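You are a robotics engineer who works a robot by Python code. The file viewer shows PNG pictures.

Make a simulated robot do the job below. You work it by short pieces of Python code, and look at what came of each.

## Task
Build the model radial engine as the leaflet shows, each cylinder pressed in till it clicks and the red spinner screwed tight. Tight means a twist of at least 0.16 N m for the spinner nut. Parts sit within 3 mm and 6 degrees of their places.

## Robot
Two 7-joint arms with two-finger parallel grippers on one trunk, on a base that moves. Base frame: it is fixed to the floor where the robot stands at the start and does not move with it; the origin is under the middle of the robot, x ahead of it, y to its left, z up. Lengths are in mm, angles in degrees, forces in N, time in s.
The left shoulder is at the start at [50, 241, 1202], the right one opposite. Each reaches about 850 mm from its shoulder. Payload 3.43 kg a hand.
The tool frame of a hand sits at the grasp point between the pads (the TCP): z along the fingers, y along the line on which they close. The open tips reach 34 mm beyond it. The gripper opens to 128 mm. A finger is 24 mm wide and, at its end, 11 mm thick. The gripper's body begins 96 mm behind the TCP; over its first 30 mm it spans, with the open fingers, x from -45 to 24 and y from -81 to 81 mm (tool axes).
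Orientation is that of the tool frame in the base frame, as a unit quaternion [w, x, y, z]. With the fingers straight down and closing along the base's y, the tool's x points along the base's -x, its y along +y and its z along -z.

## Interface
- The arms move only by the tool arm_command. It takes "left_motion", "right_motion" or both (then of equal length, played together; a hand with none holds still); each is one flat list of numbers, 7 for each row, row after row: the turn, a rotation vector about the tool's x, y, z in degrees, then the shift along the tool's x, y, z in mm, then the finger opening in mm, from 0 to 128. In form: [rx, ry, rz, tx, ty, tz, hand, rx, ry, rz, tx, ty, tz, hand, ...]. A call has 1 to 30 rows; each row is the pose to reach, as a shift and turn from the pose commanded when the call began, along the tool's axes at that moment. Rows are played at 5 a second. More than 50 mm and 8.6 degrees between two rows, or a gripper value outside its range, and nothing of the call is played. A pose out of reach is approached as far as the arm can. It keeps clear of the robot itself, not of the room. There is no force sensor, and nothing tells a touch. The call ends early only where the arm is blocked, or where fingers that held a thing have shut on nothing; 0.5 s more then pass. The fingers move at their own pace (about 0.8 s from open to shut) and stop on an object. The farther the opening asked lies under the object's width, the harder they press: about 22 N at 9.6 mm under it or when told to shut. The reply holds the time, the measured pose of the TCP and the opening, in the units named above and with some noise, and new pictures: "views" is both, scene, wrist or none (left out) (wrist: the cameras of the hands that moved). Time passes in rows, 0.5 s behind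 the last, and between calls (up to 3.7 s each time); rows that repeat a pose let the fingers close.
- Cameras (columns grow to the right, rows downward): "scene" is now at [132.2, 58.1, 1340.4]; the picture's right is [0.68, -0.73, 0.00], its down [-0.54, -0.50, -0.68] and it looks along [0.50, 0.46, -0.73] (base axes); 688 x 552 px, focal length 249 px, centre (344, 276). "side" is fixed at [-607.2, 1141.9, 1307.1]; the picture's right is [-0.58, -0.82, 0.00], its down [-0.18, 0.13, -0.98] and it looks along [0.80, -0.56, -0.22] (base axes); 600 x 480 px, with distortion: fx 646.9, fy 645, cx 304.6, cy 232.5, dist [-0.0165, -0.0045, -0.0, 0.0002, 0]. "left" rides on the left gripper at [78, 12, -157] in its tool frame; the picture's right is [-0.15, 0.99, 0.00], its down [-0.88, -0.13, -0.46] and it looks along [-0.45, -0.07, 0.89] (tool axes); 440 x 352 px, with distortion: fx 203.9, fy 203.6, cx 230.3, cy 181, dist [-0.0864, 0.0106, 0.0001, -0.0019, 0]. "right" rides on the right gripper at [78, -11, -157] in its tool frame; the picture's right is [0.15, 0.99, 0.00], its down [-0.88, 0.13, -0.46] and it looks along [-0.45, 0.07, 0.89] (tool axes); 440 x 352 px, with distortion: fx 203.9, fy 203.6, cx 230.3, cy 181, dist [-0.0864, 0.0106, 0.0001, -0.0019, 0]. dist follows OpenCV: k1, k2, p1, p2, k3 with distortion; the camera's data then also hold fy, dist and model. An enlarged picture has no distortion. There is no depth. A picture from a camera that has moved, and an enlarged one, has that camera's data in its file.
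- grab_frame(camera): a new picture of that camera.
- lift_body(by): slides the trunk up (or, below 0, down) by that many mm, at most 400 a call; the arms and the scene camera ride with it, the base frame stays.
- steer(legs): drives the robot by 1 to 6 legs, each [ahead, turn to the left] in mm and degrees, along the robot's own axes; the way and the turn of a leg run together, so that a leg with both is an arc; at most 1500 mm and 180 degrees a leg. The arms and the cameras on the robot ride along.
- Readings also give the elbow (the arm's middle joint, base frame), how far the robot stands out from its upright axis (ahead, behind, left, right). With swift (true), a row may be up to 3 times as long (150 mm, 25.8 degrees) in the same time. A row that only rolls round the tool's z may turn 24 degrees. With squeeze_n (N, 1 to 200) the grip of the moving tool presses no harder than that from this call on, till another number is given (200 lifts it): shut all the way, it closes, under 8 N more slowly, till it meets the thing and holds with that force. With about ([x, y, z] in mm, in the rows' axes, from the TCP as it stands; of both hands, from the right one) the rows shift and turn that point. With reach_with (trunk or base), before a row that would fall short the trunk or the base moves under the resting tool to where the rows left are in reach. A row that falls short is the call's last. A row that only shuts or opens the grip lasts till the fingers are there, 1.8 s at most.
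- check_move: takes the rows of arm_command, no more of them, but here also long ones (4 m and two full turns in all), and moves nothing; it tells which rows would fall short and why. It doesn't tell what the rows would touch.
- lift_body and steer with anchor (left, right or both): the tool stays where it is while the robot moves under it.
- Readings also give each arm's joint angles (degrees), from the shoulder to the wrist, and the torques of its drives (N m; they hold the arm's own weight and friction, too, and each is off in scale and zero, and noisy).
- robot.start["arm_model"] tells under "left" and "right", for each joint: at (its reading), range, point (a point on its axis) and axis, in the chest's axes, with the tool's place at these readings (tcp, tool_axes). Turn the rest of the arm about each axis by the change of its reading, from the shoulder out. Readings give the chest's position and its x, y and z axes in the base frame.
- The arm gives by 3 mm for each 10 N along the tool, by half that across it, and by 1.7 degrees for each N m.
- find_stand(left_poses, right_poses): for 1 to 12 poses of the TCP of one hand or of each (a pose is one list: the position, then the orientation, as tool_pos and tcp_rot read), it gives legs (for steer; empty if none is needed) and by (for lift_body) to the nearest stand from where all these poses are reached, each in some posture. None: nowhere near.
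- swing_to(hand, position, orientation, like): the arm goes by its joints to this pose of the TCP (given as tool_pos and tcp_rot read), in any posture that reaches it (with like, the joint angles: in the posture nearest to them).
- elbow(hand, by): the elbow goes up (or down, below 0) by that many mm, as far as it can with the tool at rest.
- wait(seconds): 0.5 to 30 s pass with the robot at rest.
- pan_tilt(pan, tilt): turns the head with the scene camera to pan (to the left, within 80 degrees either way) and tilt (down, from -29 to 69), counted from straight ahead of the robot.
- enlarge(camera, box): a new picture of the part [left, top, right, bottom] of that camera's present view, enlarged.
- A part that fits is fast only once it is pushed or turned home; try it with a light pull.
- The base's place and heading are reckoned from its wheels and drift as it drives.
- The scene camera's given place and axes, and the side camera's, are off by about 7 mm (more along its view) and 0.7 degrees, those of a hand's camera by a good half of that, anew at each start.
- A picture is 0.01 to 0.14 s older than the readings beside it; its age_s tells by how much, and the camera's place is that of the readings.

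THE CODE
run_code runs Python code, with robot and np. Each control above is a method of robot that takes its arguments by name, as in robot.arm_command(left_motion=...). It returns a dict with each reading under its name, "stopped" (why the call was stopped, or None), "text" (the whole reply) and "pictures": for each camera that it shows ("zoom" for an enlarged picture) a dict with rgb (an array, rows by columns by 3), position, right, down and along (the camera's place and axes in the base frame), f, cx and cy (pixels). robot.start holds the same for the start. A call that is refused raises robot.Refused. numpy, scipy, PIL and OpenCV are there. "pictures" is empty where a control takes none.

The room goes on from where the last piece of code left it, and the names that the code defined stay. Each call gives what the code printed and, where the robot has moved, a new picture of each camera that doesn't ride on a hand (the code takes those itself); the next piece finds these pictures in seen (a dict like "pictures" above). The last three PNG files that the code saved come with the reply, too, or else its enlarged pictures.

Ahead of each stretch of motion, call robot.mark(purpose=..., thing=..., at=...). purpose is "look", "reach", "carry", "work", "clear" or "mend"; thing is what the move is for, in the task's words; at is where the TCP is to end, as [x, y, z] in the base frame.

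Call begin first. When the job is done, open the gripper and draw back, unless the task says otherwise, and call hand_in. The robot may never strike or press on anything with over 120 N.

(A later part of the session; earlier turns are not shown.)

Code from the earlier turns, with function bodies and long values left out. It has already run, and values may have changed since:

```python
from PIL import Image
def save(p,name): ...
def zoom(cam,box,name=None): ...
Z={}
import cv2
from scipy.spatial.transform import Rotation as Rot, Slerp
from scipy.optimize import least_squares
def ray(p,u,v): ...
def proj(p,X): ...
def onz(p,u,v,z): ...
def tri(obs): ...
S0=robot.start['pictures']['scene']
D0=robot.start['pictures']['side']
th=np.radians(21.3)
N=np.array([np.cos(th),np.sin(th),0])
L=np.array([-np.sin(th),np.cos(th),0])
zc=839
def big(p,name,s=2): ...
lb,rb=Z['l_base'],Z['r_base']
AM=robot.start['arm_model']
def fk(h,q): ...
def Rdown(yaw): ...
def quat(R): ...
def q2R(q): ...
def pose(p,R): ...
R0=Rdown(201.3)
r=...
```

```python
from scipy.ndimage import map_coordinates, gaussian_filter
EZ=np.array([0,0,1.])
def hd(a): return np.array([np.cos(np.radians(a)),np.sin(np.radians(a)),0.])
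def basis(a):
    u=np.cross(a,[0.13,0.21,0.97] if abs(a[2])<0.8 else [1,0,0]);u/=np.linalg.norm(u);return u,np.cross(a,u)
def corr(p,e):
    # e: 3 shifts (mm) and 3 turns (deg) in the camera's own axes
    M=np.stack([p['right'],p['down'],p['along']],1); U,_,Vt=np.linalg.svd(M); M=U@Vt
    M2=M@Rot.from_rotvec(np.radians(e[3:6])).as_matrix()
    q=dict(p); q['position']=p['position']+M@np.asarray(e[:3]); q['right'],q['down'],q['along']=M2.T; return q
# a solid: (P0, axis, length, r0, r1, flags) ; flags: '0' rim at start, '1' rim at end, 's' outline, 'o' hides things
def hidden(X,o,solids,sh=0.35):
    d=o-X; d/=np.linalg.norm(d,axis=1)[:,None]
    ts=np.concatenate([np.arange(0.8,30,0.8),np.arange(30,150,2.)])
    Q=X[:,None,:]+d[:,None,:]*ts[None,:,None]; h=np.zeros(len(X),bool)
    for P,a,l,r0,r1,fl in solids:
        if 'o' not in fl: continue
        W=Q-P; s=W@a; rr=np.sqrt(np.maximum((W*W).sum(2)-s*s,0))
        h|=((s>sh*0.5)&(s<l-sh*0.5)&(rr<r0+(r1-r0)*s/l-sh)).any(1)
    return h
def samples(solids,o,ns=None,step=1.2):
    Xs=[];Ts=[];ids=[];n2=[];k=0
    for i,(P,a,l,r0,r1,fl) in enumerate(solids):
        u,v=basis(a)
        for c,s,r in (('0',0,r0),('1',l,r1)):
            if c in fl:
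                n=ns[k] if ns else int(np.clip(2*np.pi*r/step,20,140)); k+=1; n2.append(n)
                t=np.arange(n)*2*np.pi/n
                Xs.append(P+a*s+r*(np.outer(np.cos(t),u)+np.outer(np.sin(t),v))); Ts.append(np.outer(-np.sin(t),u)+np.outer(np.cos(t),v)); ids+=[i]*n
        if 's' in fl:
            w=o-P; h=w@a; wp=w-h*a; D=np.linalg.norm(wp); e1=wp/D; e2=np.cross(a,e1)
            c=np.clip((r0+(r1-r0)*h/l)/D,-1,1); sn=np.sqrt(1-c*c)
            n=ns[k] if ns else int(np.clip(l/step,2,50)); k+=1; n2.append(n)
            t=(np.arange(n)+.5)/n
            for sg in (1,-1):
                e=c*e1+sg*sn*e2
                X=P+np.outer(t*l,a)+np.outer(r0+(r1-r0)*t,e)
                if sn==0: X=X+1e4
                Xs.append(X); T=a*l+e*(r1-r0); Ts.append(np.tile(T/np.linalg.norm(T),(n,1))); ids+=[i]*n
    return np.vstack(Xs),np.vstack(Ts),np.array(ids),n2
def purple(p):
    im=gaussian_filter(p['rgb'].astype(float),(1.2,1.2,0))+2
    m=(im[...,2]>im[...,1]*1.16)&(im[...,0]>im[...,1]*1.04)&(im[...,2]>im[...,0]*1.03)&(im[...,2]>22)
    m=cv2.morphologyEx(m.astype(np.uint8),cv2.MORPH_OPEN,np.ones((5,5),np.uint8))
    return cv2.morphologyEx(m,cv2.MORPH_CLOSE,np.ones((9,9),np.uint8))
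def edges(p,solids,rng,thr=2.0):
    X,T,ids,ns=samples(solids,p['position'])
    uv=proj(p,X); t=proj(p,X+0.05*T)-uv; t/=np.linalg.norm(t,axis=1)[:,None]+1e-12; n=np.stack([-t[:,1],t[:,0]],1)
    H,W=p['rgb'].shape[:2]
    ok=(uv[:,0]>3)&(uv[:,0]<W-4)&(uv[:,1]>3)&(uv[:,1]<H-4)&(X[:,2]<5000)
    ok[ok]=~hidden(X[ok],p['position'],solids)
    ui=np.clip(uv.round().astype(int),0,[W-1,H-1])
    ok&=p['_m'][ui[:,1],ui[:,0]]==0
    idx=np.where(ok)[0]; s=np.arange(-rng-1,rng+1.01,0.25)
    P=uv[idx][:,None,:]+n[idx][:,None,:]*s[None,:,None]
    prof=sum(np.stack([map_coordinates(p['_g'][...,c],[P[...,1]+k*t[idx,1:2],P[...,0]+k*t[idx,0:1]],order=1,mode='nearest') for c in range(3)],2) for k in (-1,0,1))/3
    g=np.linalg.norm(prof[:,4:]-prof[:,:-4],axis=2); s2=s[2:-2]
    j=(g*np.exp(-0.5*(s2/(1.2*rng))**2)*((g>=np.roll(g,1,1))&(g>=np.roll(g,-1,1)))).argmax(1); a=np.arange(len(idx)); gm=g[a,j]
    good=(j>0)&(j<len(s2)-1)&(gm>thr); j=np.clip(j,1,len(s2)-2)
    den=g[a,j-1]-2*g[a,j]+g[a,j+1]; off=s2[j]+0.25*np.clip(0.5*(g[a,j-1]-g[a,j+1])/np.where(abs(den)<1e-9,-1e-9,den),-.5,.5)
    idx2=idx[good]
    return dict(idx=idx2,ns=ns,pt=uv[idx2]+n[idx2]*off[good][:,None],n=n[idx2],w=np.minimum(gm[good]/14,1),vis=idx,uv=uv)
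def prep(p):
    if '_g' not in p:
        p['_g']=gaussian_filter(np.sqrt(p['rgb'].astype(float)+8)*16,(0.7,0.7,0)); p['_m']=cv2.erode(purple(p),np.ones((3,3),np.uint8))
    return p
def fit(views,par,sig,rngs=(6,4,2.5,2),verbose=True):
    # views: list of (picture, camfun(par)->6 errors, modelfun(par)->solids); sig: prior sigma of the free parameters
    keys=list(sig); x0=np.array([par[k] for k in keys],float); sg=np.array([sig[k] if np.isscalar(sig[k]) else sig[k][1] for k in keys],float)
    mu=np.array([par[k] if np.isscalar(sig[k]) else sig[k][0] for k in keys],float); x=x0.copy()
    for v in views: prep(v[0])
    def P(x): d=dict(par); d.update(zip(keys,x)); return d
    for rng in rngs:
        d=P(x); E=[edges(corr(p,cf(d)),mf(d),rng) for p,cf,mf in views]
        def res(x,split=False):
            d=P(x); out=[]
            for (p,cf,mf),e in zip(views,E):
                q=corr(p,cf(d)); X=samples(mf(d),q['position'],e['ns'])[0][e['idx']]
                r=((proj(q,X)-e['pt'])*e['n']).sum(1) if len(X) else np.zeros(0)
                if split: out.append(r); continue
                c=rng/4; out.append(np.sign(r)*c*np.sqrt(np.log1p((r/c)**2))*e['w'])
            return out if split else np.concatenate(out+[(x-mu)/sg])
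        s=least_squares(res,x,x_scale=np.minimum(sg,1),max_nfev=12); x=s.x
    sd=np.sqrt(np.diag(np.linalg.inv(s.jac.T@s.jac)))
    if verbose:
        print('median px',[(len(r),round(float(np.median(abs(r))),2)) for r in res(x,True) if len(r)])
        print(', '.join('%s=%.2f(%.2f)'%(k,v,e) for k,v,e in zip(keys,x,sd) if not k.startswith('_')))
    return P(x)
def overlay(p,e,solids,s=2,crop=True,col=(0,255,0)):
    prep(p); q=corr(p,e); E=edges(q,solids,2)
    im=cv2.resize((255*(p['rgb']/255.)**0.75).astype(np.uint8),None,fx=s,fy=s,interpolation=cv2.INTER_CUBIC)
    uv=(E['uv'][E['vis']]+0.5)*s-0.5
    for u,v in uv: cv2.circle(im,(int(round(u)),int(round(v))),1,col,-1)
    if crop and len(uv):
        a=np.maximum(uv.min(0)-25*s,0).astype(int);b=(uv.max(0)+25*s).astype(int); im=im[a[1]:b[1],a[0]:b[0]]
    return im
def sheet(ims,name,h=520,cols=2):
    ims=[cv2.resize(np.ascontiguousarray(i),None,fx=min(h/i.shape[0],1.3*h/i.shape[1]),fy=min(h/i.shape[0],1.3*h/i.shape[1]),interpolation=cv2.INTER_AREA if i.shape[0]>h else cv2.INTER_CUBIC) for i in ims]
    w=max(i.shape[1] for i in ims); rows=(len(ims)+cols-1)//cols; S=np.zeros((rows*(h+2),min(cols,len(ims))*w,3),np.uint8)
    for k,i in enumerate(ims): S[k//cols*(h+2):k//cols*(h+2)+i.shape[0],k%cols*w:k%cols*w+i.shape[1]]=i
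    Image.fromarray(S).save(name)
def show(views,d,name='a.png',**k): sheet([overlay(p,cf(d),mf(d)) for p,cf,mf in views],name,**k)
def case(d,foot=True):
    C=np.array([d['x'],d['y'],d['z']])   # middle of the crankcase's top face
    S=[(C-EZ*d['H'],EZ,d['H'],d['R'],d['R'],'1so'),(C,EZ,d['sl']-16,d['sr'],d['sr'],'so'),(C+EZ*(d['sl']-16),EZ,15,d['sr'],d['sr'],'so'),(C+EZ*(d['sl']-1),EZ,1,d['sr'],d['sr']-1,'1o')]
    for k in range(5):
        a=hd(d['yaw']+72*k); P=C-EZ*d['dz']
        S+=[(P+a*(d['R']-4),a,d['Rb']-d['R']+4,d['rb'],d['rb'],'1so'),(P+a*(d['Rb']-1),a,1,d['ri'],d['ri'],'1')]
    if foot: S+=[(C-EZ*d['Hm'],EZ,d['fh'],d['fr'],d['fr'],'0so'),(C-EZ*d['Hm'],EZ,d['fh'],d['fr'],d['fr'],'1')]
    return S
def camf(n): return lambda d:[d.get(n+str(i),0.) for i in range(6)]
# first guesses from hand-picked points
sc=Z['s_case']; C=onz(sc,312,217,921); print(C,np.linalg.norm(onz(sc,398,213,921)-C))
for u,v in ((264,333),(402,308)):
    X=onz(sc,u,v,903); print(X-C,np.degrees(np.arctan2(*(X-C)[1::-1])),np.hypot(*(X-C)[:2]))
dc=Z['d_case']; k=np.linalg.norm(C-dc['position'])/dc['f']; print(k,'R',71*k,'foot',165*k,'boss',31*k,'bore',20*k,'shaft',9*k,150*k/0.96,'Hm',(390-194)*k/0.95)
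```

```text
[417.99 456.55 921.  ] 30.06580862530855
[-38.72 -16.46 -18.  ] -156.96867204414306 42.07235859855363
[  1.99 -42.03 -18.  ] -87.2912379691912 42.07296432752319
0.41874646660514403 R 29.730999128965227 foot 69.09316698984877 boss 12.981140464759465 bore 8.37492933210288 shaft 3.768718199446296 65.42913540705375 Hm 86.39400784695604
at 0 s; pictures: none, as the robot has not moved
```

```python
G=dict(x=417,y=458,z=921,R=30,H=36,sl=65,sr=3.8,yaw=-86,dz=18,Rb=42,rb=12.7,ri=8.4,Hm=84,fh=12,fr=69)
# coarse camera errors from hand-picked points
obs={'S':[(Z['s_case'],0,289.5,65),(Z['s_case'],1,312,217),(Z['s_case'],2,476.5,91),(S0,3,415,358),(Z['s_parts'],4,102,202.5)],
     'D':[(Z['d_case'],0,293.5,44),(Z['d_case'],1,295,194),(Z['d_case'],2,4,261),(D0,3,415,290),(Z['d_parts'],4,82,347)],
     'L':[(Z['l_case'],0,215.5,239),(Z['l_case'],1,191,185),(Z['l_case'],2,273.5,310)],
     'R':[(Z['r_case'],0,268,189),(Z['r_case'],1,197,151),(Z['r_case'],2,143.5,278),(Z['r_cyl'],3,103,25),(Z['r_case'],4,399.5,235.5)]}
CS={'S':[4,4,7,.45,.45,.45],'D':[4,4,7,.45,.45,.45],'L':[2.3,2.3,4,.25,.25,.25],'R':[2.3,2.3,4,.25,.25,.25]}
X0=np.array([[417,458,986],[417,458,921],[555,520,866],[400,109,840],[492,752,845]],float)
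def f(x):
    X=x[24:].reshape(-1,3);o=[]
    for i,c in enumerate('SDLR'):
        e=x[6*i:6*i+6];o+=list(e/CS[c])
        for p,j,u,v in obs[c]: o+=list(proj(corr(p,e),X[j])[0]-[u,v])
    o+=list((X[0]-X[1])[:2]*5)
    return np.array(o)
s=least_squares(f,np.r_[np.zeros(24),X0.ravel()]); print(s.x[:24].reshape(4,6),s.x[24:].reshape(-1,3),s.cost)
sig={}
for i,c in enumerate('SDLR'):
    for j in range(6): G[c+str(j)]=s.x[6*i+j]; sig[c+str(j)]=(0,CS[c][j])
CSIG=dict(sig)
G['x'],G['y'],G['z']=s.x[27:30]
sig.update(x=20,y=20,z=20,R=2,sl=3,sr=1,yaw=5,dz=2,Rb=2,rb=1,ri=1,Hm=4,fh=2,fr=3)
V=[(Z['s_case'],camf('S'),case),(Z['d_case'],camf('D'),case),(Z['l_case'],camf('L'),case),(Z['r_case'],camf('R'),case)]
import time;t0=time.time()
G=fit(V,G,sig,rngs=(8,5,3,2)); print(time.time()-t0); show(V,G)
```

```text
[[-0.01  2.25  4.37  0.06 -0.37 -0.16]
 [ 1.68  2.08  0.97 -0.54  0.24  0.12]
 [ 0.45  0.72  0.16  0.06 -0.04 -0.  ]
 [ 0.25  0.43 -3.63 -0.12 -0.03  0.13]] [[415.44 459.67 982.54]
 [415.41 459.65 917.83]
 [553.63 523.18 863.23]
 [398.89 110.67 836.58]
 [487.66 757.24 840.93]] 5.2446538250678545
median px [(841, 0.19), (884, 0.2), (856, 0.28), (812, 0.27)]
S0=-0.06(1.85), S1=5.24(1.79), S2=8.59(2.25), S3=0.38(0.06), S4=-0.29(0.11), S5=-0.33(0.11), D0=2.06(2.97), D1=1.61(2.42), D2=-0.24(5.45), D3=-0.68(0.06), D4=0.13(0.13), D5=0.26(0.05), L0=0.22(1.64), L1=1.93(1.57), L2=-1.86(2.30), L3=0.14(0.08), L4=0.07(0.09), L5=0.07(0.13), R0=0.94(1.82), R1=0.15(1.69), R2=-3.17(2.32), R3=-0.23(0.08), R4=-0.11(0.11), R5=0.14(0.14), x=417.79(2.02), y=461.28(1.93), z=915.19(2.73), R=29.90(0.14), sl=64.71(0.31), sr=3.96(0.03), yaw=-85.67(0.13), dz=19.93(0.10), Rb=40.90(0.18), rb=12.46(0.06), ri=8.14(0.05), Hm=85.01(0.39), fh=12.91(0.11), fr=69.11(0.31)
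13.229117393493652
at 0 s; pictures: a.png
```

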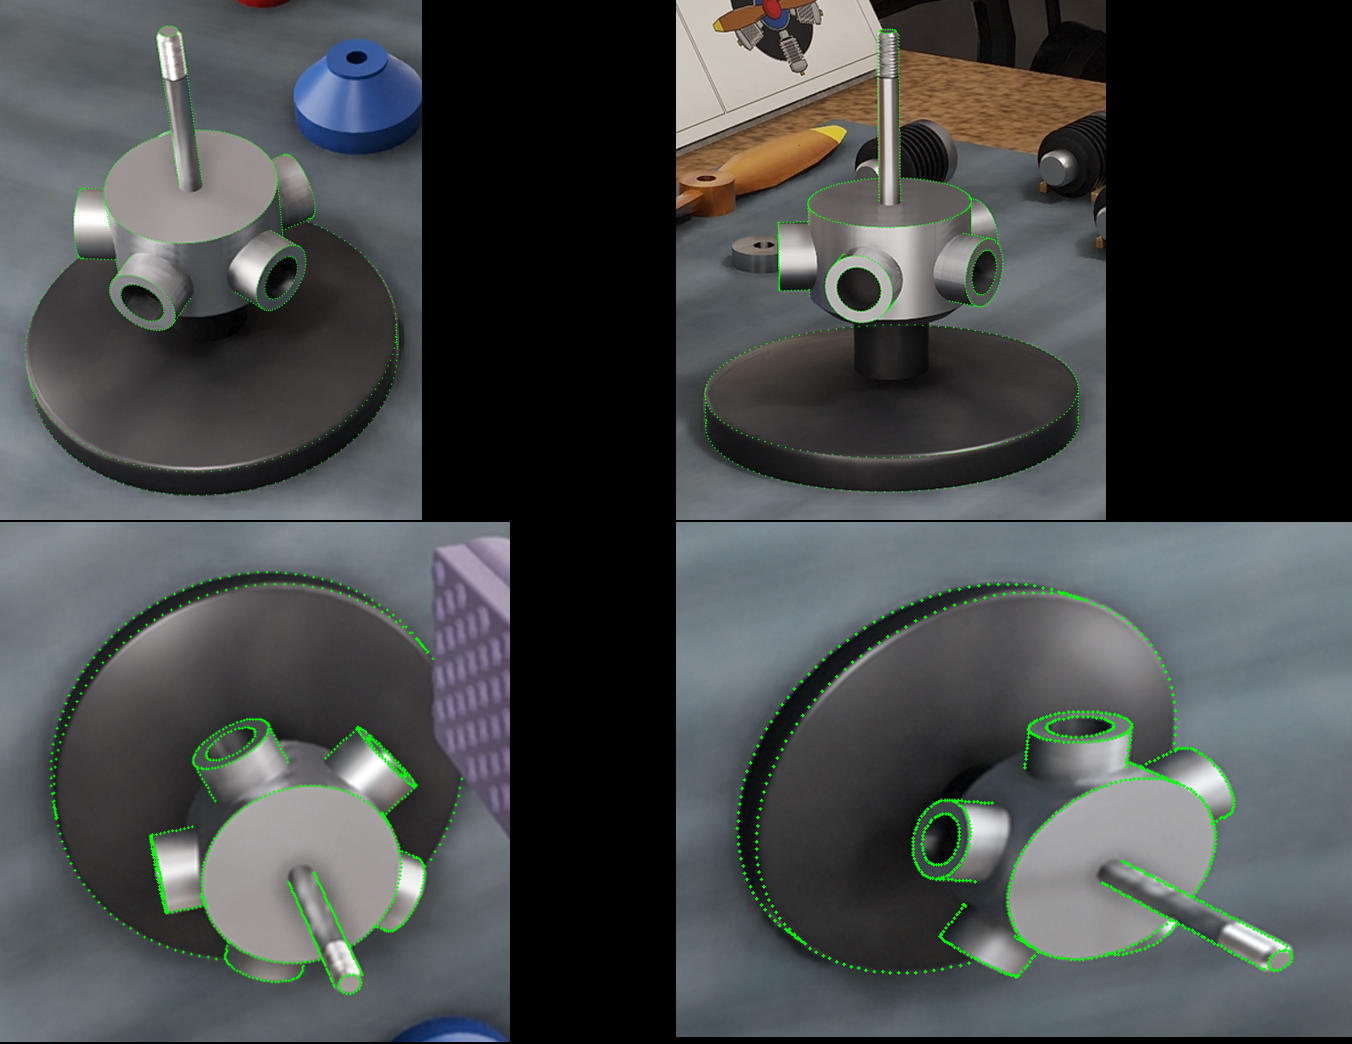

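```python
def crop(p,box,s=4,g=0.7):
    im=(255*(p['rgb'][box[1]:box[3],box[0]:box[2]]/255.)**g).astype(np.uint8)
    return cv2.resize(im,None,fx=s,fy=s,interpolation=cv2.INTER_CUBIC)
Image.fromarray(crop(Z['s_cyl'],[125,395,305,540],5)).save('a.png')
Image.fromarray(crop(Z['d_cyl'],[390,235,550,375],5,0.55)).save('b.png')
q=corr(Z['s_cyl'],camf('S')(G)); qd=corr(Z['d_cyl'],camf('D')(G)); qr=corr(Z['r_cyl'],camf('R')(G))
print(tri([(q,288,482),(qr,179,68)]),tri([(q,455,401),(qr,132,142)]),tri([(q,498,195),(qr,152,245)]))
for a,b in (((288,482),(147,438)),((455,401),(317,360)),((354,257),(229,224)),((498,195),(375,164)),((405,83),(293,56))):
    A,B=onz(q,*a,849),onz(q,*b,849); print(A,B,np.linalg.norm(A-B),np.degrees(np.arctan2(*(B-A)[1::-1])))
print(tri([(q,147,438),(qd,437,325)]),tri([(q,317,360),(qd,357,257)]))
```

```text
(array([427.05, 186.81, 842.29]), array([0.5, 0.5])) (array([505.74, 159.36, 842.93]), array([0.64, 0.64])) (array([618.52, 205.55, 845.84]), array([0.4, 0.4]))
[422.9  184.55 849.  ] [400.67 237.43 849.  ] 57.36673569101994 112.80421206940925
[500.95 157.47 849.  ] [479.27 210.39 849.  ] 57.186823446043896 112.27890669690402
[537.49 231.27 849.  ] [514.92 283.8  849.  ] 57.17531959578032 113.25060969879873
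[615.22 204.19 849.  ] [592.97 256.89 849.  ] 57.206159343692214 112.89333119912432
[651.33 277.71 849.  ] [629.42 330.46 849.  ] 57.127322475855365 112.5522001788628
(array([402.18, 238.43, 845.87]), array([0.23, 0.23])) (array([480.39, 210.78, 846.57]), array([0.57, 0.57]))
at 0 s; pictures: a.png, b.png
```

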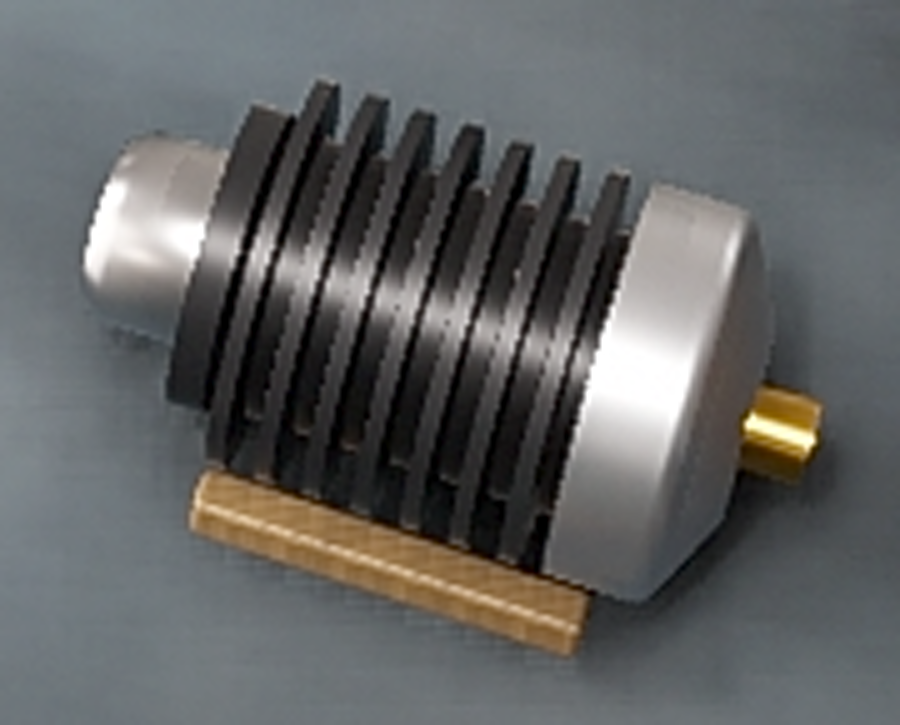

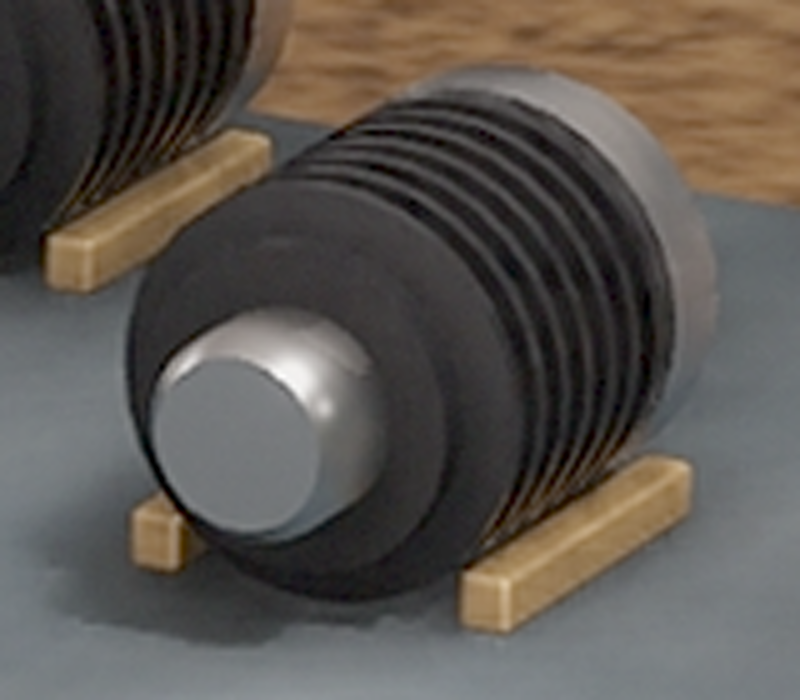

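```python
def cyl(d,n):
    # origin: middle of the spigot's end face; axis a points from the spigot to the plug
    P=np.array([d[n+'x'],d[n+'y'],d[n+'z']]); pt=np.radians(d.get(n+'p',0.)); a=hd(d[n+'a'])*np.cos(pt)+EZ*np.sin(pt)
    return cyl_at(d,P,a)
def cyl_at(d,P,a):
    return [(P,a,2,d['kr0'],d['kr1'],'0o'),(P+a*2,a,d['kl1']-2,d['kr1'],d['kr1'],'so'),
       (P+a*d['kl1'],a,d['kl2']-d['kl1'],d['kr2'],d['kr2'],'0so'),(P+a*d['kl2'],a,d['kl3']-d['kl2']-2,d['kr3'],d['kr3'],'0o'),
       (P+a*d['kl3'],a,d['kl4']-d['kl3'],d['kr4'],d['kr4'],'0so'),(P+a*d['kl4'],a,4,d['kr4'],9,'o'),(P+a*(d['kl4']+4),a,d['kl5']-d['kl4']-4,3,3,'1so')]
def ringm(d,n):
    P=np.array([d[n+'x'],d[n+'y'],d.get(n+'z',d['zm'])]); return ring_at(d,n,P,EZ)
def ring_at(d,n,P,a):
    if n=='b': return [(P,a,d['bh1'],d['br'],d['br'],'01so'),(P+a*d['bh1'],a,d['bh']-d['bh1']-2,d['br'],d['br2']+.5,'o'),(P+a*(d['bh']-2),a,2,d['br2'],d['br2'],'1o'),(P+a*(d['bh']-1),a,1,d['bi'],d['bi'],'1')]
    if n=='n': return [(P,a,d['nh1'],d['nr'],d['nr'],'0so'),(P+a*d['nh1'],a,8,d['nr'],d['nr2'],'so'),(P+a*(d['nh1']+8),a,7,d['nr2'],d['nr3'],'so'),(P+a*(d['nh1']+15),a,5,d['nr3'],d['nr4'],'so')]
    return [(P,a,d[n+'h'],d[n+'r'],d[n+'r'],'01so'),(P+a*(d[n+'h']-1),a,1,d[n+'i'],d[n+'i'],'1')]
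G.update(kr0=6,kr1=7.8,kl1=10,kr2=12.5,kl2=13.5,kr3=16,kl3=41,kr4=16.3,kl4=48.5,kl5=57.5,zm=829.7)
for n,b in zip('54321',((147,438),(317,360),(229,224),(375,164),(293,56))):
    B=onz(q,*b,846); G.update({'c'+n+'x':B[0],'c'+n+'y':B[1],'c'+n+'z':846,'c'+n+'a':-67.5})
qs=corr(Z['s_parts'],camf('S')(G)); qp=corr(Z['s_prop'],camf('S')(G))
for n,X in dict(g=onz(qs,102,202.5,838),b=onz(qs,563.5,314,860),w=onz(qp,173.5,324.5,838),p=onz(qp,335,242,844),n=onz(qs,467,241,830)).items(): G[n+'x'],G[n+'y']=X[:2]
G.update(gh=8,gr=17,gi=4.4,wh=8,wr=14,wi=4.4,ph=14,pr=13,pi=4.4,bh1=11,br=27,bh=30,br2=12.5,bi=4.4,nh1=14,nr=15,nr2=13,nr3=9,nr4=5)
Z['d_ring']=zoom('side',[90,295,190,375]); Z['d_blue']=zoom('side',[150,255,250,335]); Z['d_prop']=zoom('side',[205,235,305,315])
Z['r_ring']=zoom('right',[367,165,440,223]); Z['l_ring']=zoom('left',[330,147,403,205])
allc=lambda d:sum([cyl(d,'c'+n) for n in '12345'],[])
sm=lambda s:(lambda d:sum([ringm(d,n) for n in s],[]))
V1=[(Z['s_cyl'],camf('S'),allc),(Z['d_cyl'],camf('D'),lambda d:sum([cyl(d,'c'+n) for n in '2345'],[]))]
sg={k:1.5 for k in G if k[0]=='k'}; sg.update({'c'+n+c:4 for n in '12345' for c in 'xyza'}); sg['c1z']=0.2
G=fit(V1,G,sg,rngs=(5,3,2)); show(V1,G,'a.png')
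V2=[(Z['s_parts'],camf('S'),sm('gbn')),(Z['s_prop'],camf('S'),sm('wp')),(Z['d_ring'],camf('D'),sm('g')),(Z['d_blue'],camf('D'),sm('bn')),(Z['d_prop'],camf('D'),sm('wp')),(Z['r_ring'],camf('R'),sm('gbn'))]
sg={k:(4 if k[1] in 'xy' else 1.5) for k in G if k[0] in 'gbwpn'}; sg['zm']=2
G=fit(V2,G,sg,rngs=(8,5,3,2)); show(V2,G,'b.png',h=450)
```

```text
median px [(1200, 0.18), (925, 0.33)]
kr0=6.62(0.05), kr1=7.98(0.05), kl1=8.98(0.06), kr2=12.34(0.06), kl2=14.79(0.06), kr3=16.15(0.04), kl3=40.76(0.06), kr4=15.95(0.04), kl4=48.50(1.50), kl5=57.87(0.07), c1x=631.17(0.28), c1y=332.62(0.14), c1z=846.01(0.20), c1a=-67.95(0.29), c2x=594.13(0.09), c2y=258.24(0.06), c2z=846.34(0.06), c2a=-68.03(0.15), c3x=516.12(0.09), c3y=285.52(0.06), c3z=846.35(0.05), c3a=-67.93(0.18), c4x=479.73(0.08), c4y=211.47(0.05), c4z=846.33(0.06), c4a=-67.99(0.13), c5x=401.72(0.08), c5y=238.71(0.06), c5z=846.38(0.05), c5a=-67.77(0.14)
median px [(555, 0.59), (281, 0.2), (170, 0.15), (376, 0.21), (253, 0.37), (419, 0.82)]
gx=490.19(0.06), gy=759.64(0.04), bx=556.81(0.05), by=525.89(0.04), wx=601.36(0.08), wy=403.94(0.06), px=680.71(0.09), py=384.59(0.06), nx=591.02(0.08), ny=625.16(0.05), gh=8.04(0.05), gr=16.84(0.04), gi=4.22(0.10), wh=7.97(0.07), wr=13.43(0.05), wi=4.20(0.10), ph=13.96(0.07), pr=12.44(0.05), pi=4.23(0.11), bh1=11.94(0.06), br=27.84(0.04), bh=29.89(0.06), br2=13.01(0.06), bi=4.31(0.09), nh1=15.79(0.56), nr=15.54(0.05), nr2=13.61(0.27), nr3=9.37(0.50), nr4=4.09(0.72), zm=830.54(0.03)
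at 0 s; pictures: a.png, b.png
```

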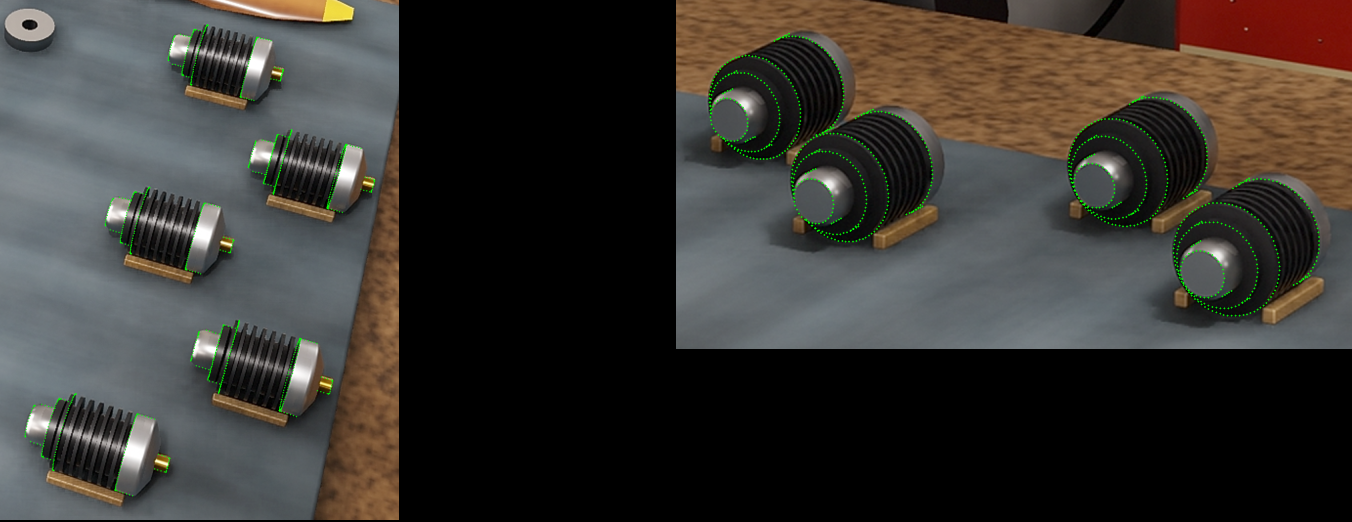

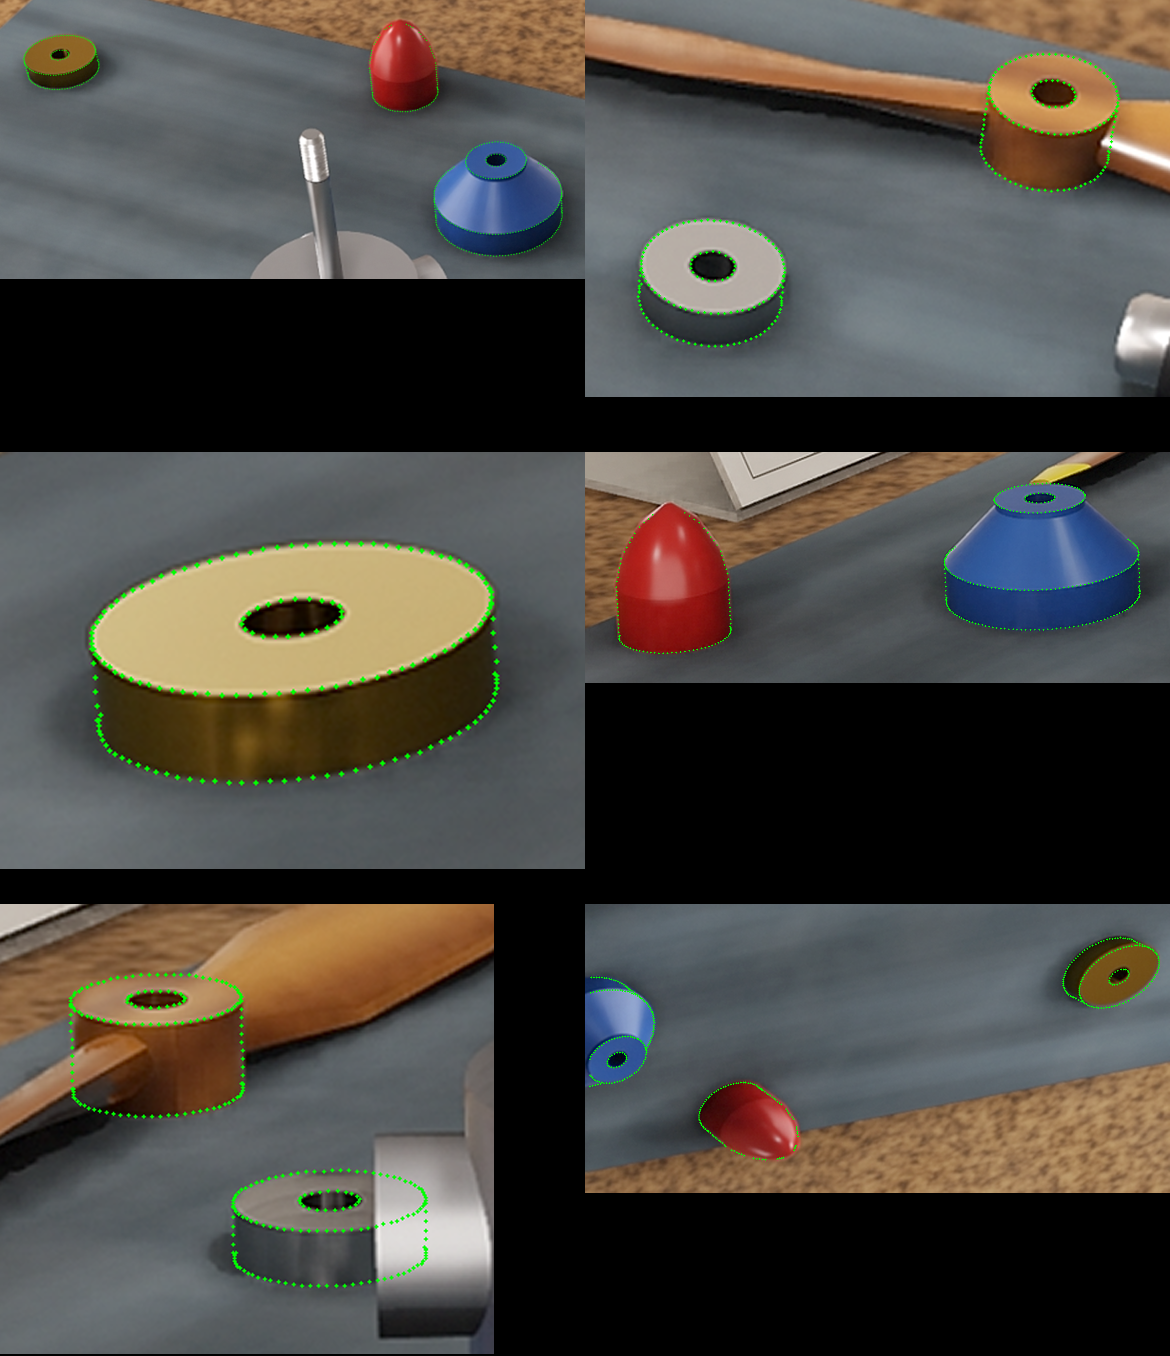

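```python
N=hd(22);L=hd(112)
qS=corr(S0,camf('S')(G));qR=corr(Z['right0'],camf('R')(G));qL=corr(Z['left0'],camf('L')(G));qD=corr(D0,camf('D')(G))
for X in (tri([(qS,489,399),(qD,447,279),(qR,197.5,130)])[0],tri([(qD,205,457),(qL,400,24)])[0],onz(corr(rb,camf('R')(G)),345/2,648/2,0),onz(corr(rb,camf('R')(G)),878/2,503/2,0)): print(X,X@N,X@L)
p=zoom('side',[215,200,285,265])
Hm=cv2.getPerspectiveTransform(np.float32([[226,256],[438,186],[533,392],[327,470]]),np.float32([[0,0],[640,0],[640,400],[0,400]]))
Image.fromarray(cv2.warpPerspective(p['rgb'],Hm,(640,400))).save('a.png')
def ik(h,p,R,q0,base,wq=0.02):
    # base: (x,y,z,heading) of the chest
    Rb=Rot.from_euler('z',base[3],degrees=True).as_matrix(); pl=Rb.T@(np.array(p)-base[:3]); Rl=Rb.T@R
    lo,hi=np.array(AM[h]['range']).T; q0=np.clip(q0,lo+1,hi-1)
    def f(q):
        a,B,_=fk(h,q); return np.r_[a-pl,Rot.from_matrix(B@Rl.T).as_rotvec()*300,(q-q0)*wq]
    s=least_squares(f,q0,bounds=(lo,hi)); return s.x,np.linalg.norm(s.fun[:6])
base=np.r_[(175*N+185*L)[:2],1202,22]
C=np.array([G['x'],G['y'],G['z']])
qn=np.array([60,40,-50,70,60,-80,0.]); 
print('joint2 sign',fk('right',[0,30,0,0,0,0,0])[0],fk('left',[0,30,0,0,0,0,0])[0])
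qq=np.array(robot.start['right_joint angles'])
for n in '54321':
    P=np.array([G['c'+n+c] for c in 'xyz'])+hd(-68)*30+EZ*24
    qq,e=ik('right',P,Rdown(112),qq,base); print(n,qq,round(e,2),fk('right',qq)[2][3])
for a in (-86,-14,58,-158,-230):
    q2,e=ik('right',C+hd(a)*80+EZ*4,Rdown(a+180),qq,base); print(a,q2,round(e,2),fk('right',q2)[2][3])
```

```text
[434.2  -33.58 822.95] 390.0084024494631 -193.78972682352457
[ 89.17 808.24 819.92] 385.44897798281426 715.9800446892649
[445.32 -14.32   0.  ] 407.5300180967862 -180.0959383658521
[214.04 546.27   0.  ] 403.09534897518495 426.31089610738564
joint2 sign [  50.02 -664.13 -732.61] [  49.99  664.21 -732.59]
5 [  44.73   40.81  -65.98  134.43   60.   -106.15  172.  ] 0.03 [ 229.32 -429.93 -169.39]
4 [  46.73   48.99  -60.76  125.1    64.54 -100.39  156.55] 0.0 [ 214.41 -463.63 -141.27]
3 [  53.28   34.6   -63.36  109.33   62.83 -102.46  154.62] 0.0 [ 268.04 -402.49 -151.39]
2 [ 56.4   37.52 -61.22  96.67  64.6  -98.97 140.41] 0.0 [ 269.01 -416.05 -133.91]
1 [ 62.85  22.92 -63.75  76.49  62.14 -97.45 135.91] 0.01 [ 314.35 -345.33 -125.55]
-86 [  45.24    5.62  -54.05  101.2    47.02 -115.    172.  ] 55.0 [ 278.48 -255.37 -210.  ]
-14 [  69.52    2.6   -72.11   80.76   66.55 -102.3   108.35] 0.0 [ 343.09 -236.21 -102.87]
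58 [ 74.87 -14.68 -77.24  59.35  68.84 -96.33  35.2 ] 0.02 [ 335.9  -143.7   -72.66]
-158 [ -14.67  -23.    -35.67  132.2   -29.42 -115.    172.  ] 180.62 [  -5.34 -109.28 -275.8 ]
-230 [105.93 -23.   147.    97.89 -87.9  -78.12 172.  ] 381.88 [ 333.09 -130.     63.4 ]
at 0 s; pictures: a.png
```

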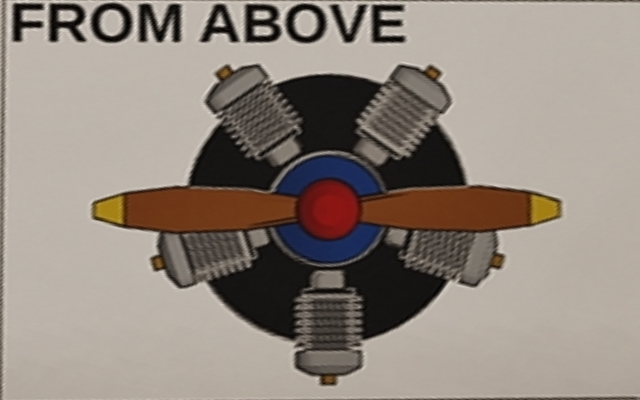

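```python
Rz=lambda a:Rot.from_euler('z',a,degrees=True).as_matrix()
end=175*N+185*L+Rz(22)@np.array([369.8,47.9,1217.4])
robot.mark(purpose='reach',thing='cylinder',at=[float(v) for v in end])
r=robot.steer(legs=[[0,80],[159,0],[108,-58]])
print(r['text']); print('aim',175*N+185*L); last=r
```

```text
t: 10.6
left_tool_pos: [-111.1, 613.0, 1223.1]
left_tcp_rot: [0.0, -0.453, 0.892, 0.0]
left_opening: 128.2
left_joint angles: [24.0, 119.2, 15.1, 118.3, -44.5, 108.5, -146.3]
left_joint torques: [1.42, 7.98, 4.81, -3.94, -0.02, 0.03, 0.09]
left_elbow: [-369.1, 500.1, 1351.2]
right_tool_pos: [219.4, 526.4, 1218.3]
right_tcp_rot: [0.001, -0.454, 0.891, 0.0]
right_opening: 128.1
right_joint angles: [120.0, 2.0, -79.1, 77.7, 118.0, -106.4, 82.8]
right_joint torques: [14.1, 2.9, 3.03, -2.58, 0.14, 0.03, 0.11]
right_elbow: [413.6, 319.9, 1359.5]
trunk travel left (down, up): [-373.0, 28.0]
robot x, y, heading: [40.3, 196.5, 53.8]
stands out: [415.0, 280.0, 583.0, 296.0]
chest position: [39.2, 199.2, 1202.0]
chest axes: [[0.5895, 0.8077, 0.0], [-0.8077, 0.5895, 0.0], [0.0, 0.0, 1.0]]
head pan, tilt: [43.0, 47.1]
stopped in leg 3: the robot was blocked (the scanner: something stands in the base's way); the commanded pose is now the measured one
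aim [ 92.95 237.09   0.  ]
at 11 s; pictures: scene, side
```

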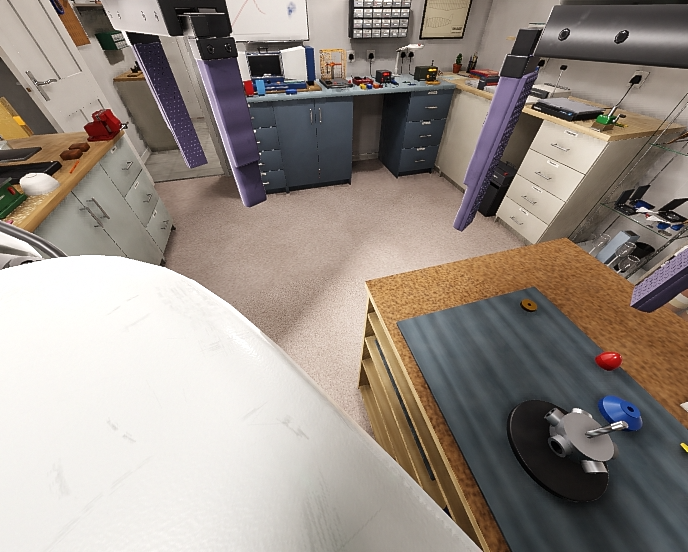

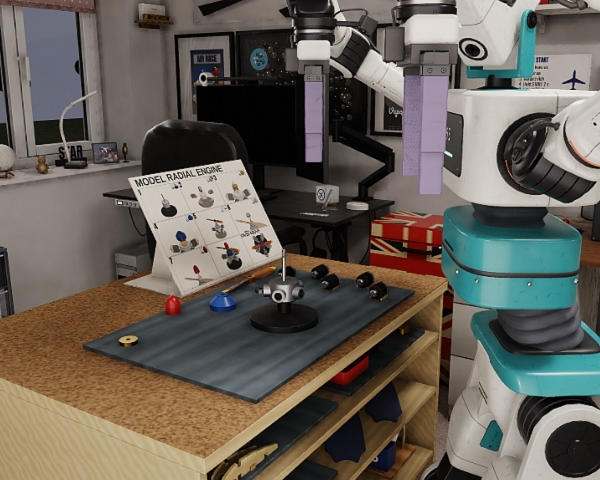

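```python
def grab(c):
    return robot.grab_frame(camera=c)['pictures'][c]
pl,pr=grab('left'),grab('right'); big(pl,'a.png'); big(pr,'b.png')
R0=Rdown(202)
for name,kw in dict(prop=dict(right_poses=[pose([681,385,866],R0)]),propL=dict(left_poses=[pose([681,385,866],R0)]),spin=dict(left_poses=[pose([591,625,866],R0)]),
      both=dict(left_poses=[pose([490,760,866],R0)],right_poses=[pose([642,305,870],R0)]),
      both2=dict(left_poses=[pose([591,625,866],R0)],right_poses=[pose([642,305,870],R0)])).items():
    print(name,robot.find_stand(**kw)['text'])
```

```text
prop legs: []
by: -100.0
propL legs: [[0.0, 45.0], [-106.1, 0.0], [0.0, -135.0]]
by: 0.0
spin legs: [[0.0, -90.0], [-75.0, 0.0]]
by: 0.0
both legs: None
by: None
both2 legs: None
by: None
at 11 s; pictures: scene, side, a.png, b.png
```

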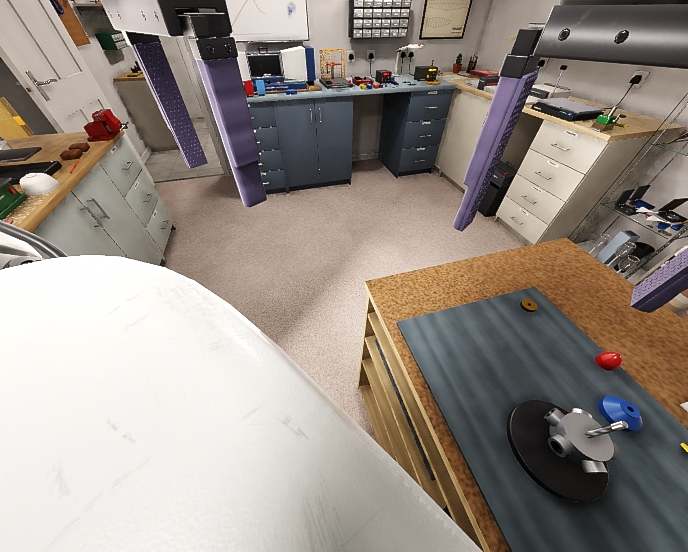

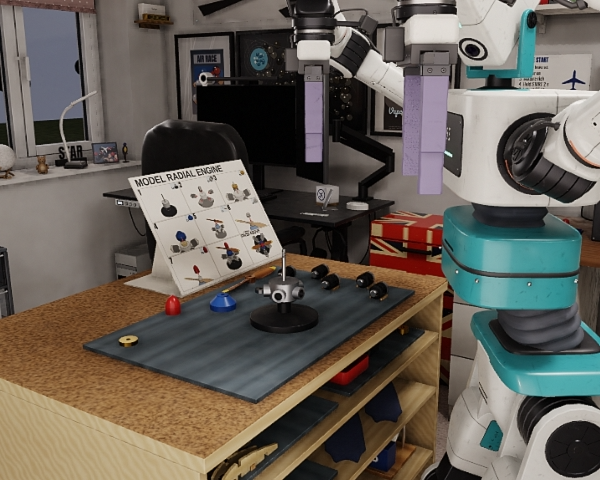

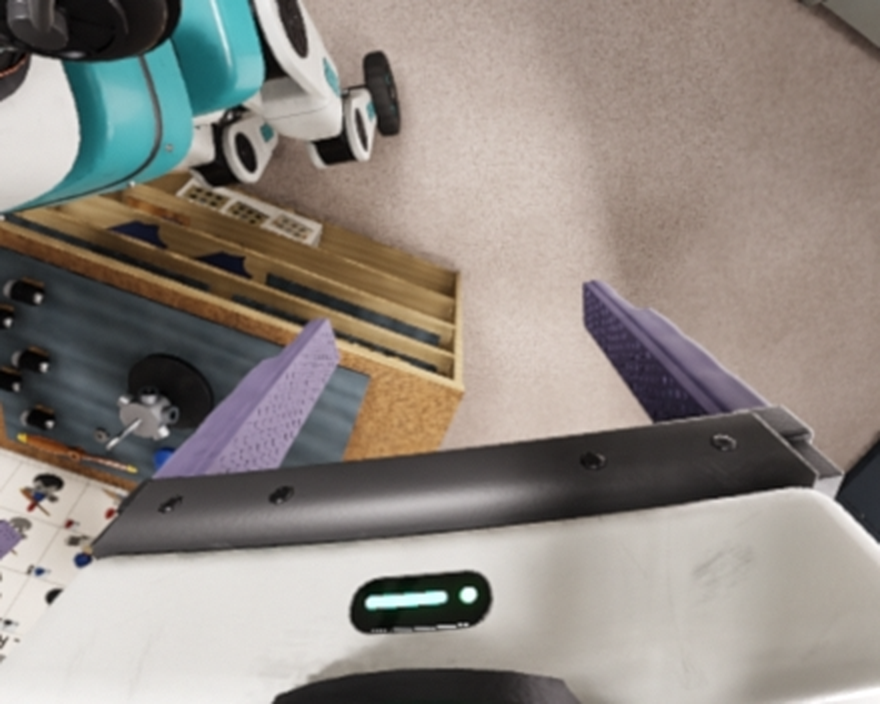

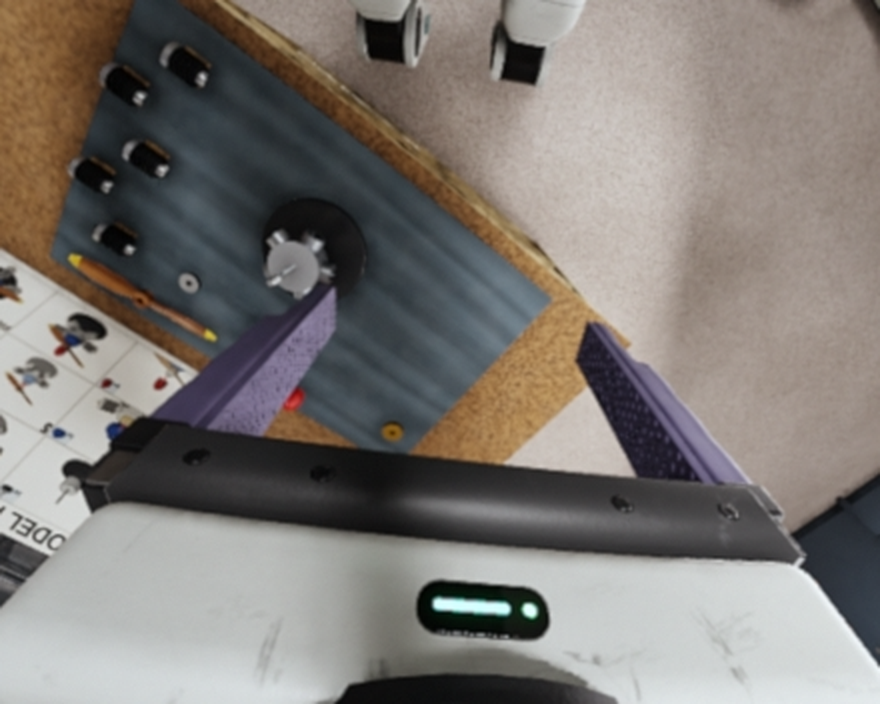

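```python
def zoom_on(cam,X,rad,full=None,e=None):
    full=full or grab(cam); q=corr(full,e if e is not None else camf({'scene':'S','side':'D','left':'L','right':'R'}[cam])(G))
    X=np.array(X,float); uv=proj(q,X+rad*np.vstack([np.eye(3),-np.eye(3)])); c=proj(q,X)[0]
    H,W=full['rgb'].shape[:2]; h=max(np.abs(uv-c).max(),12)
    box=[max(c[0]-h,0),max(c[1]-h,0),min(c[0]+h,W),min(c[1]+h,H)]
    return zoom(cam,[int(round(b)) for b in box])
Z['m_r_case']=zoom_on('right',C-EZ*20,85,pr); Z['m_r_cyl']=zoom('right',[25,15,115,135]); Z['m_r_ring']=zoom('right',[135,180,215,230]); Z['m_r_wp']=zoom('right',[50,118,123,176])
Z['m_l_case']=zoom_on('left',C-EZ*20,85,pl); Z['m_s_case']=zoom('scene',[500,385,650,505]); Z['m_s_ring']=zoom('scene',[510,285,630,380])
base=np.array([40,197,1202,37.])
qq=np.array(last['right_joint angles']); qq[6]=0
for n in '54321':
    P=np.array([G['c'+n+c] for c in 'xyz'])+hd(-68)*30+EZ*24
    qq,e=ik('right',P,Rdown(292),qq,base); print(n,qq,round(e,2),fk('right',qq)[2][3])
for a,j7 in ((-86,0),(-14,-70),(58,-140),(-158,70),(-230,140)):
    q0=qq.copy();q0[6]=j7
    q2,e=ik('right',C+hd(a)*80+EZ*4,Rdown(a),q0,base); print(a,q2,round(e,2),fk('right',q2)[2][3])
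Z['r_fing']=zoom('right',[60,120,200,232]);Z['r_fing2']=zoom('right',[260,140,400,252])
sheet([Z['r_fing']['rgb'],Z['r_fing2']['rgb']],'a.png',h=600)
```

```text
5 [  87.17   57.7  -109.41  134.08   73.37  -75.62    3.75] 0.02 [ 231.01 -493.09  -15.53]
4 [  89.07   66.92 -109.02  124.5    78.12  -73.95  -15.68] 0.0 [ 188.78 -518.89   -8.71]
3 [  88.44   52.64 -105.98  108.78   83.38  -74.05  -17.8 ] 0.0 [ 253.16 -475.85  -10.96]
2 [  88.35   55.63 -105.11   95.88   87.3   -73.73  -34.24] 0.0 [ 240.69 -486.11  -10.64]
1 [  86.69   40.46 -102.71   75.64   91.24  -74.99  -39.71] 0.01 [ 297.85 -427.45  -18.68]
-86 [  92.08   27.56 -101.02  105.18   89.15  -79.82   20.51] 0.01 [ 333.85 -367.16    6.57]
-14 [  91.02   19.62 -100.14   80.59   92.57  -80.5   -68.32] 0.0 [ 348.63 -326.67    1.85]
58 [  89.4     1.35  -98.95   59.46   94.06  -81.98 -143.14] 0.01 [ 360.34 -228.72   -6.32]
-158 [ 91.39  12.81 -99.95 101.54  89.4  -80.29 103.66] 0.01 [ 356.65 -290.65    4.06]
-230 [ 90.25  -0.72 -99.23  74.36  92.76 -81.19 161.85] 0.0 [ 359.75 -217.5    -1.76]
at 11 s; pictures: a.png
```

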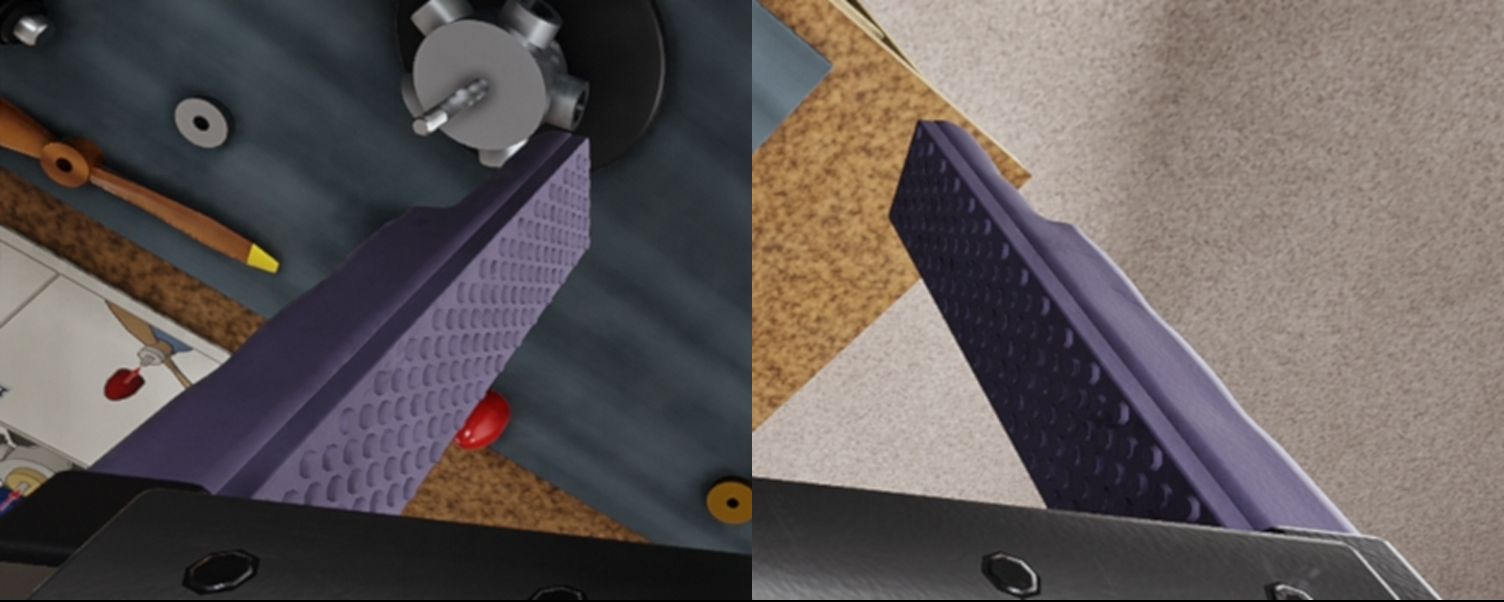

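```python
end=np.array([40,197,0])+Rz(37)@np.array([369.8,47.9,1217.4])
robot.mark(purpose='reach',thing='cylinder',at=[float(v) for v in end])
r=robot.steer(legs=[[0,-17]]); print(r['text'])
robot.mark(purpose='look',thing='crankcase',at=[float(v) for v in r['right_tool_pos']])
r=robot.pan_tilt(pan=-12,tilt=52); print(r['text']); last=r
```

```text
t: 12.0
left_tool_pos: [16.0, 640.0, 1224.1]
left_tcp_rot: [-0.001, -0.316, 0.949, 0.0]
left_opening: 128.2
left_joint angles: [24.0, 119.1, 15.1, 118.3, -44.5, 108.5, -146.4]
left_joint torques: [2.06, 7.48, 4.47, -3.6, -0.06, 0.0, 0.14]
left_elbow: [-262.1, 607.2, 1350.7]
right_tool_pos: [306.5, 461.2, 1218.8]
right_tcp_rot: [0.0, -0.317, 0.949, 0.001]
right_opening: 128.1
right_joint angles: [120.0, 1.9, -79.0, 77.7, 118.0, -106.4, 82.9]
right_joint torques: [14.54, 2.6, 2.93, -2.79, 0.09, -0.15, 0.13]
right_elbow: [431.2, 205.6, 1360.2]
trunk travel left (down, up): [-373.0, 28.0]
robot x, y, heading: [40.3, 200.3, 36.9]
stands out: [415.0, 280.0, 584.0, 295.0]
chest position: [38.8, 199.5, 1202.0]
chest axes: [[0.7993, 0.6009, 0.0002], [-0.6009, 0.7993, -0.0005], [-0.0005, 0.0003, 1.0]]
head pan, tilt: [43.0, 47.1]
t: 13.7
left_tool_pos: [16.1, 639.6, 1224.5]
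left_tcp_rot: [-0.001, -0.316, 0.949, 0.0]
left_opening: 128.2
left_joint angles: [24.0, 119.1, 15.1, 118.3, -44.5, 108.5, -146.3]
left_joint torques: [1.5, 8.02, 4.76, -3.82, -0.02, -0.01, 0.06]
left_elbow: [-262.1, 607.2, 1350.7]
right_tool_pos: [308.8, 460.3, 1217.8]
right_tcp_rot: [0.0, -0.317, 0.949, 0.001]
right_opening: 128.1
right_joint angles: [120.0, 1.9, -79.0, 77.7, 118.0, -106.4, 82.9]
right_joint torques: [14.17, 3.13, 3.17, -2.49, 0.13, 0.04, 0.1]
right_elbow: [434.1, 203.3, 1359.5]
trunk travel left (down, up): [-373.0, 28.0]
robot x, y, heading: [40.4, 200.2, 36.9]
stands out: [415.0, 280.0, 583.0, 296.0]
chest position: [39.3, 199.2, 1202.0]
chest axes: [[0.7996, 0.6005, 0.0], [-0.6005, 0.7996, 0.0], [0.0, 0.0, 1.0]]
head pan, tilt: [-12.0, 52.0]
at 14 s; pictures: scene, side
```

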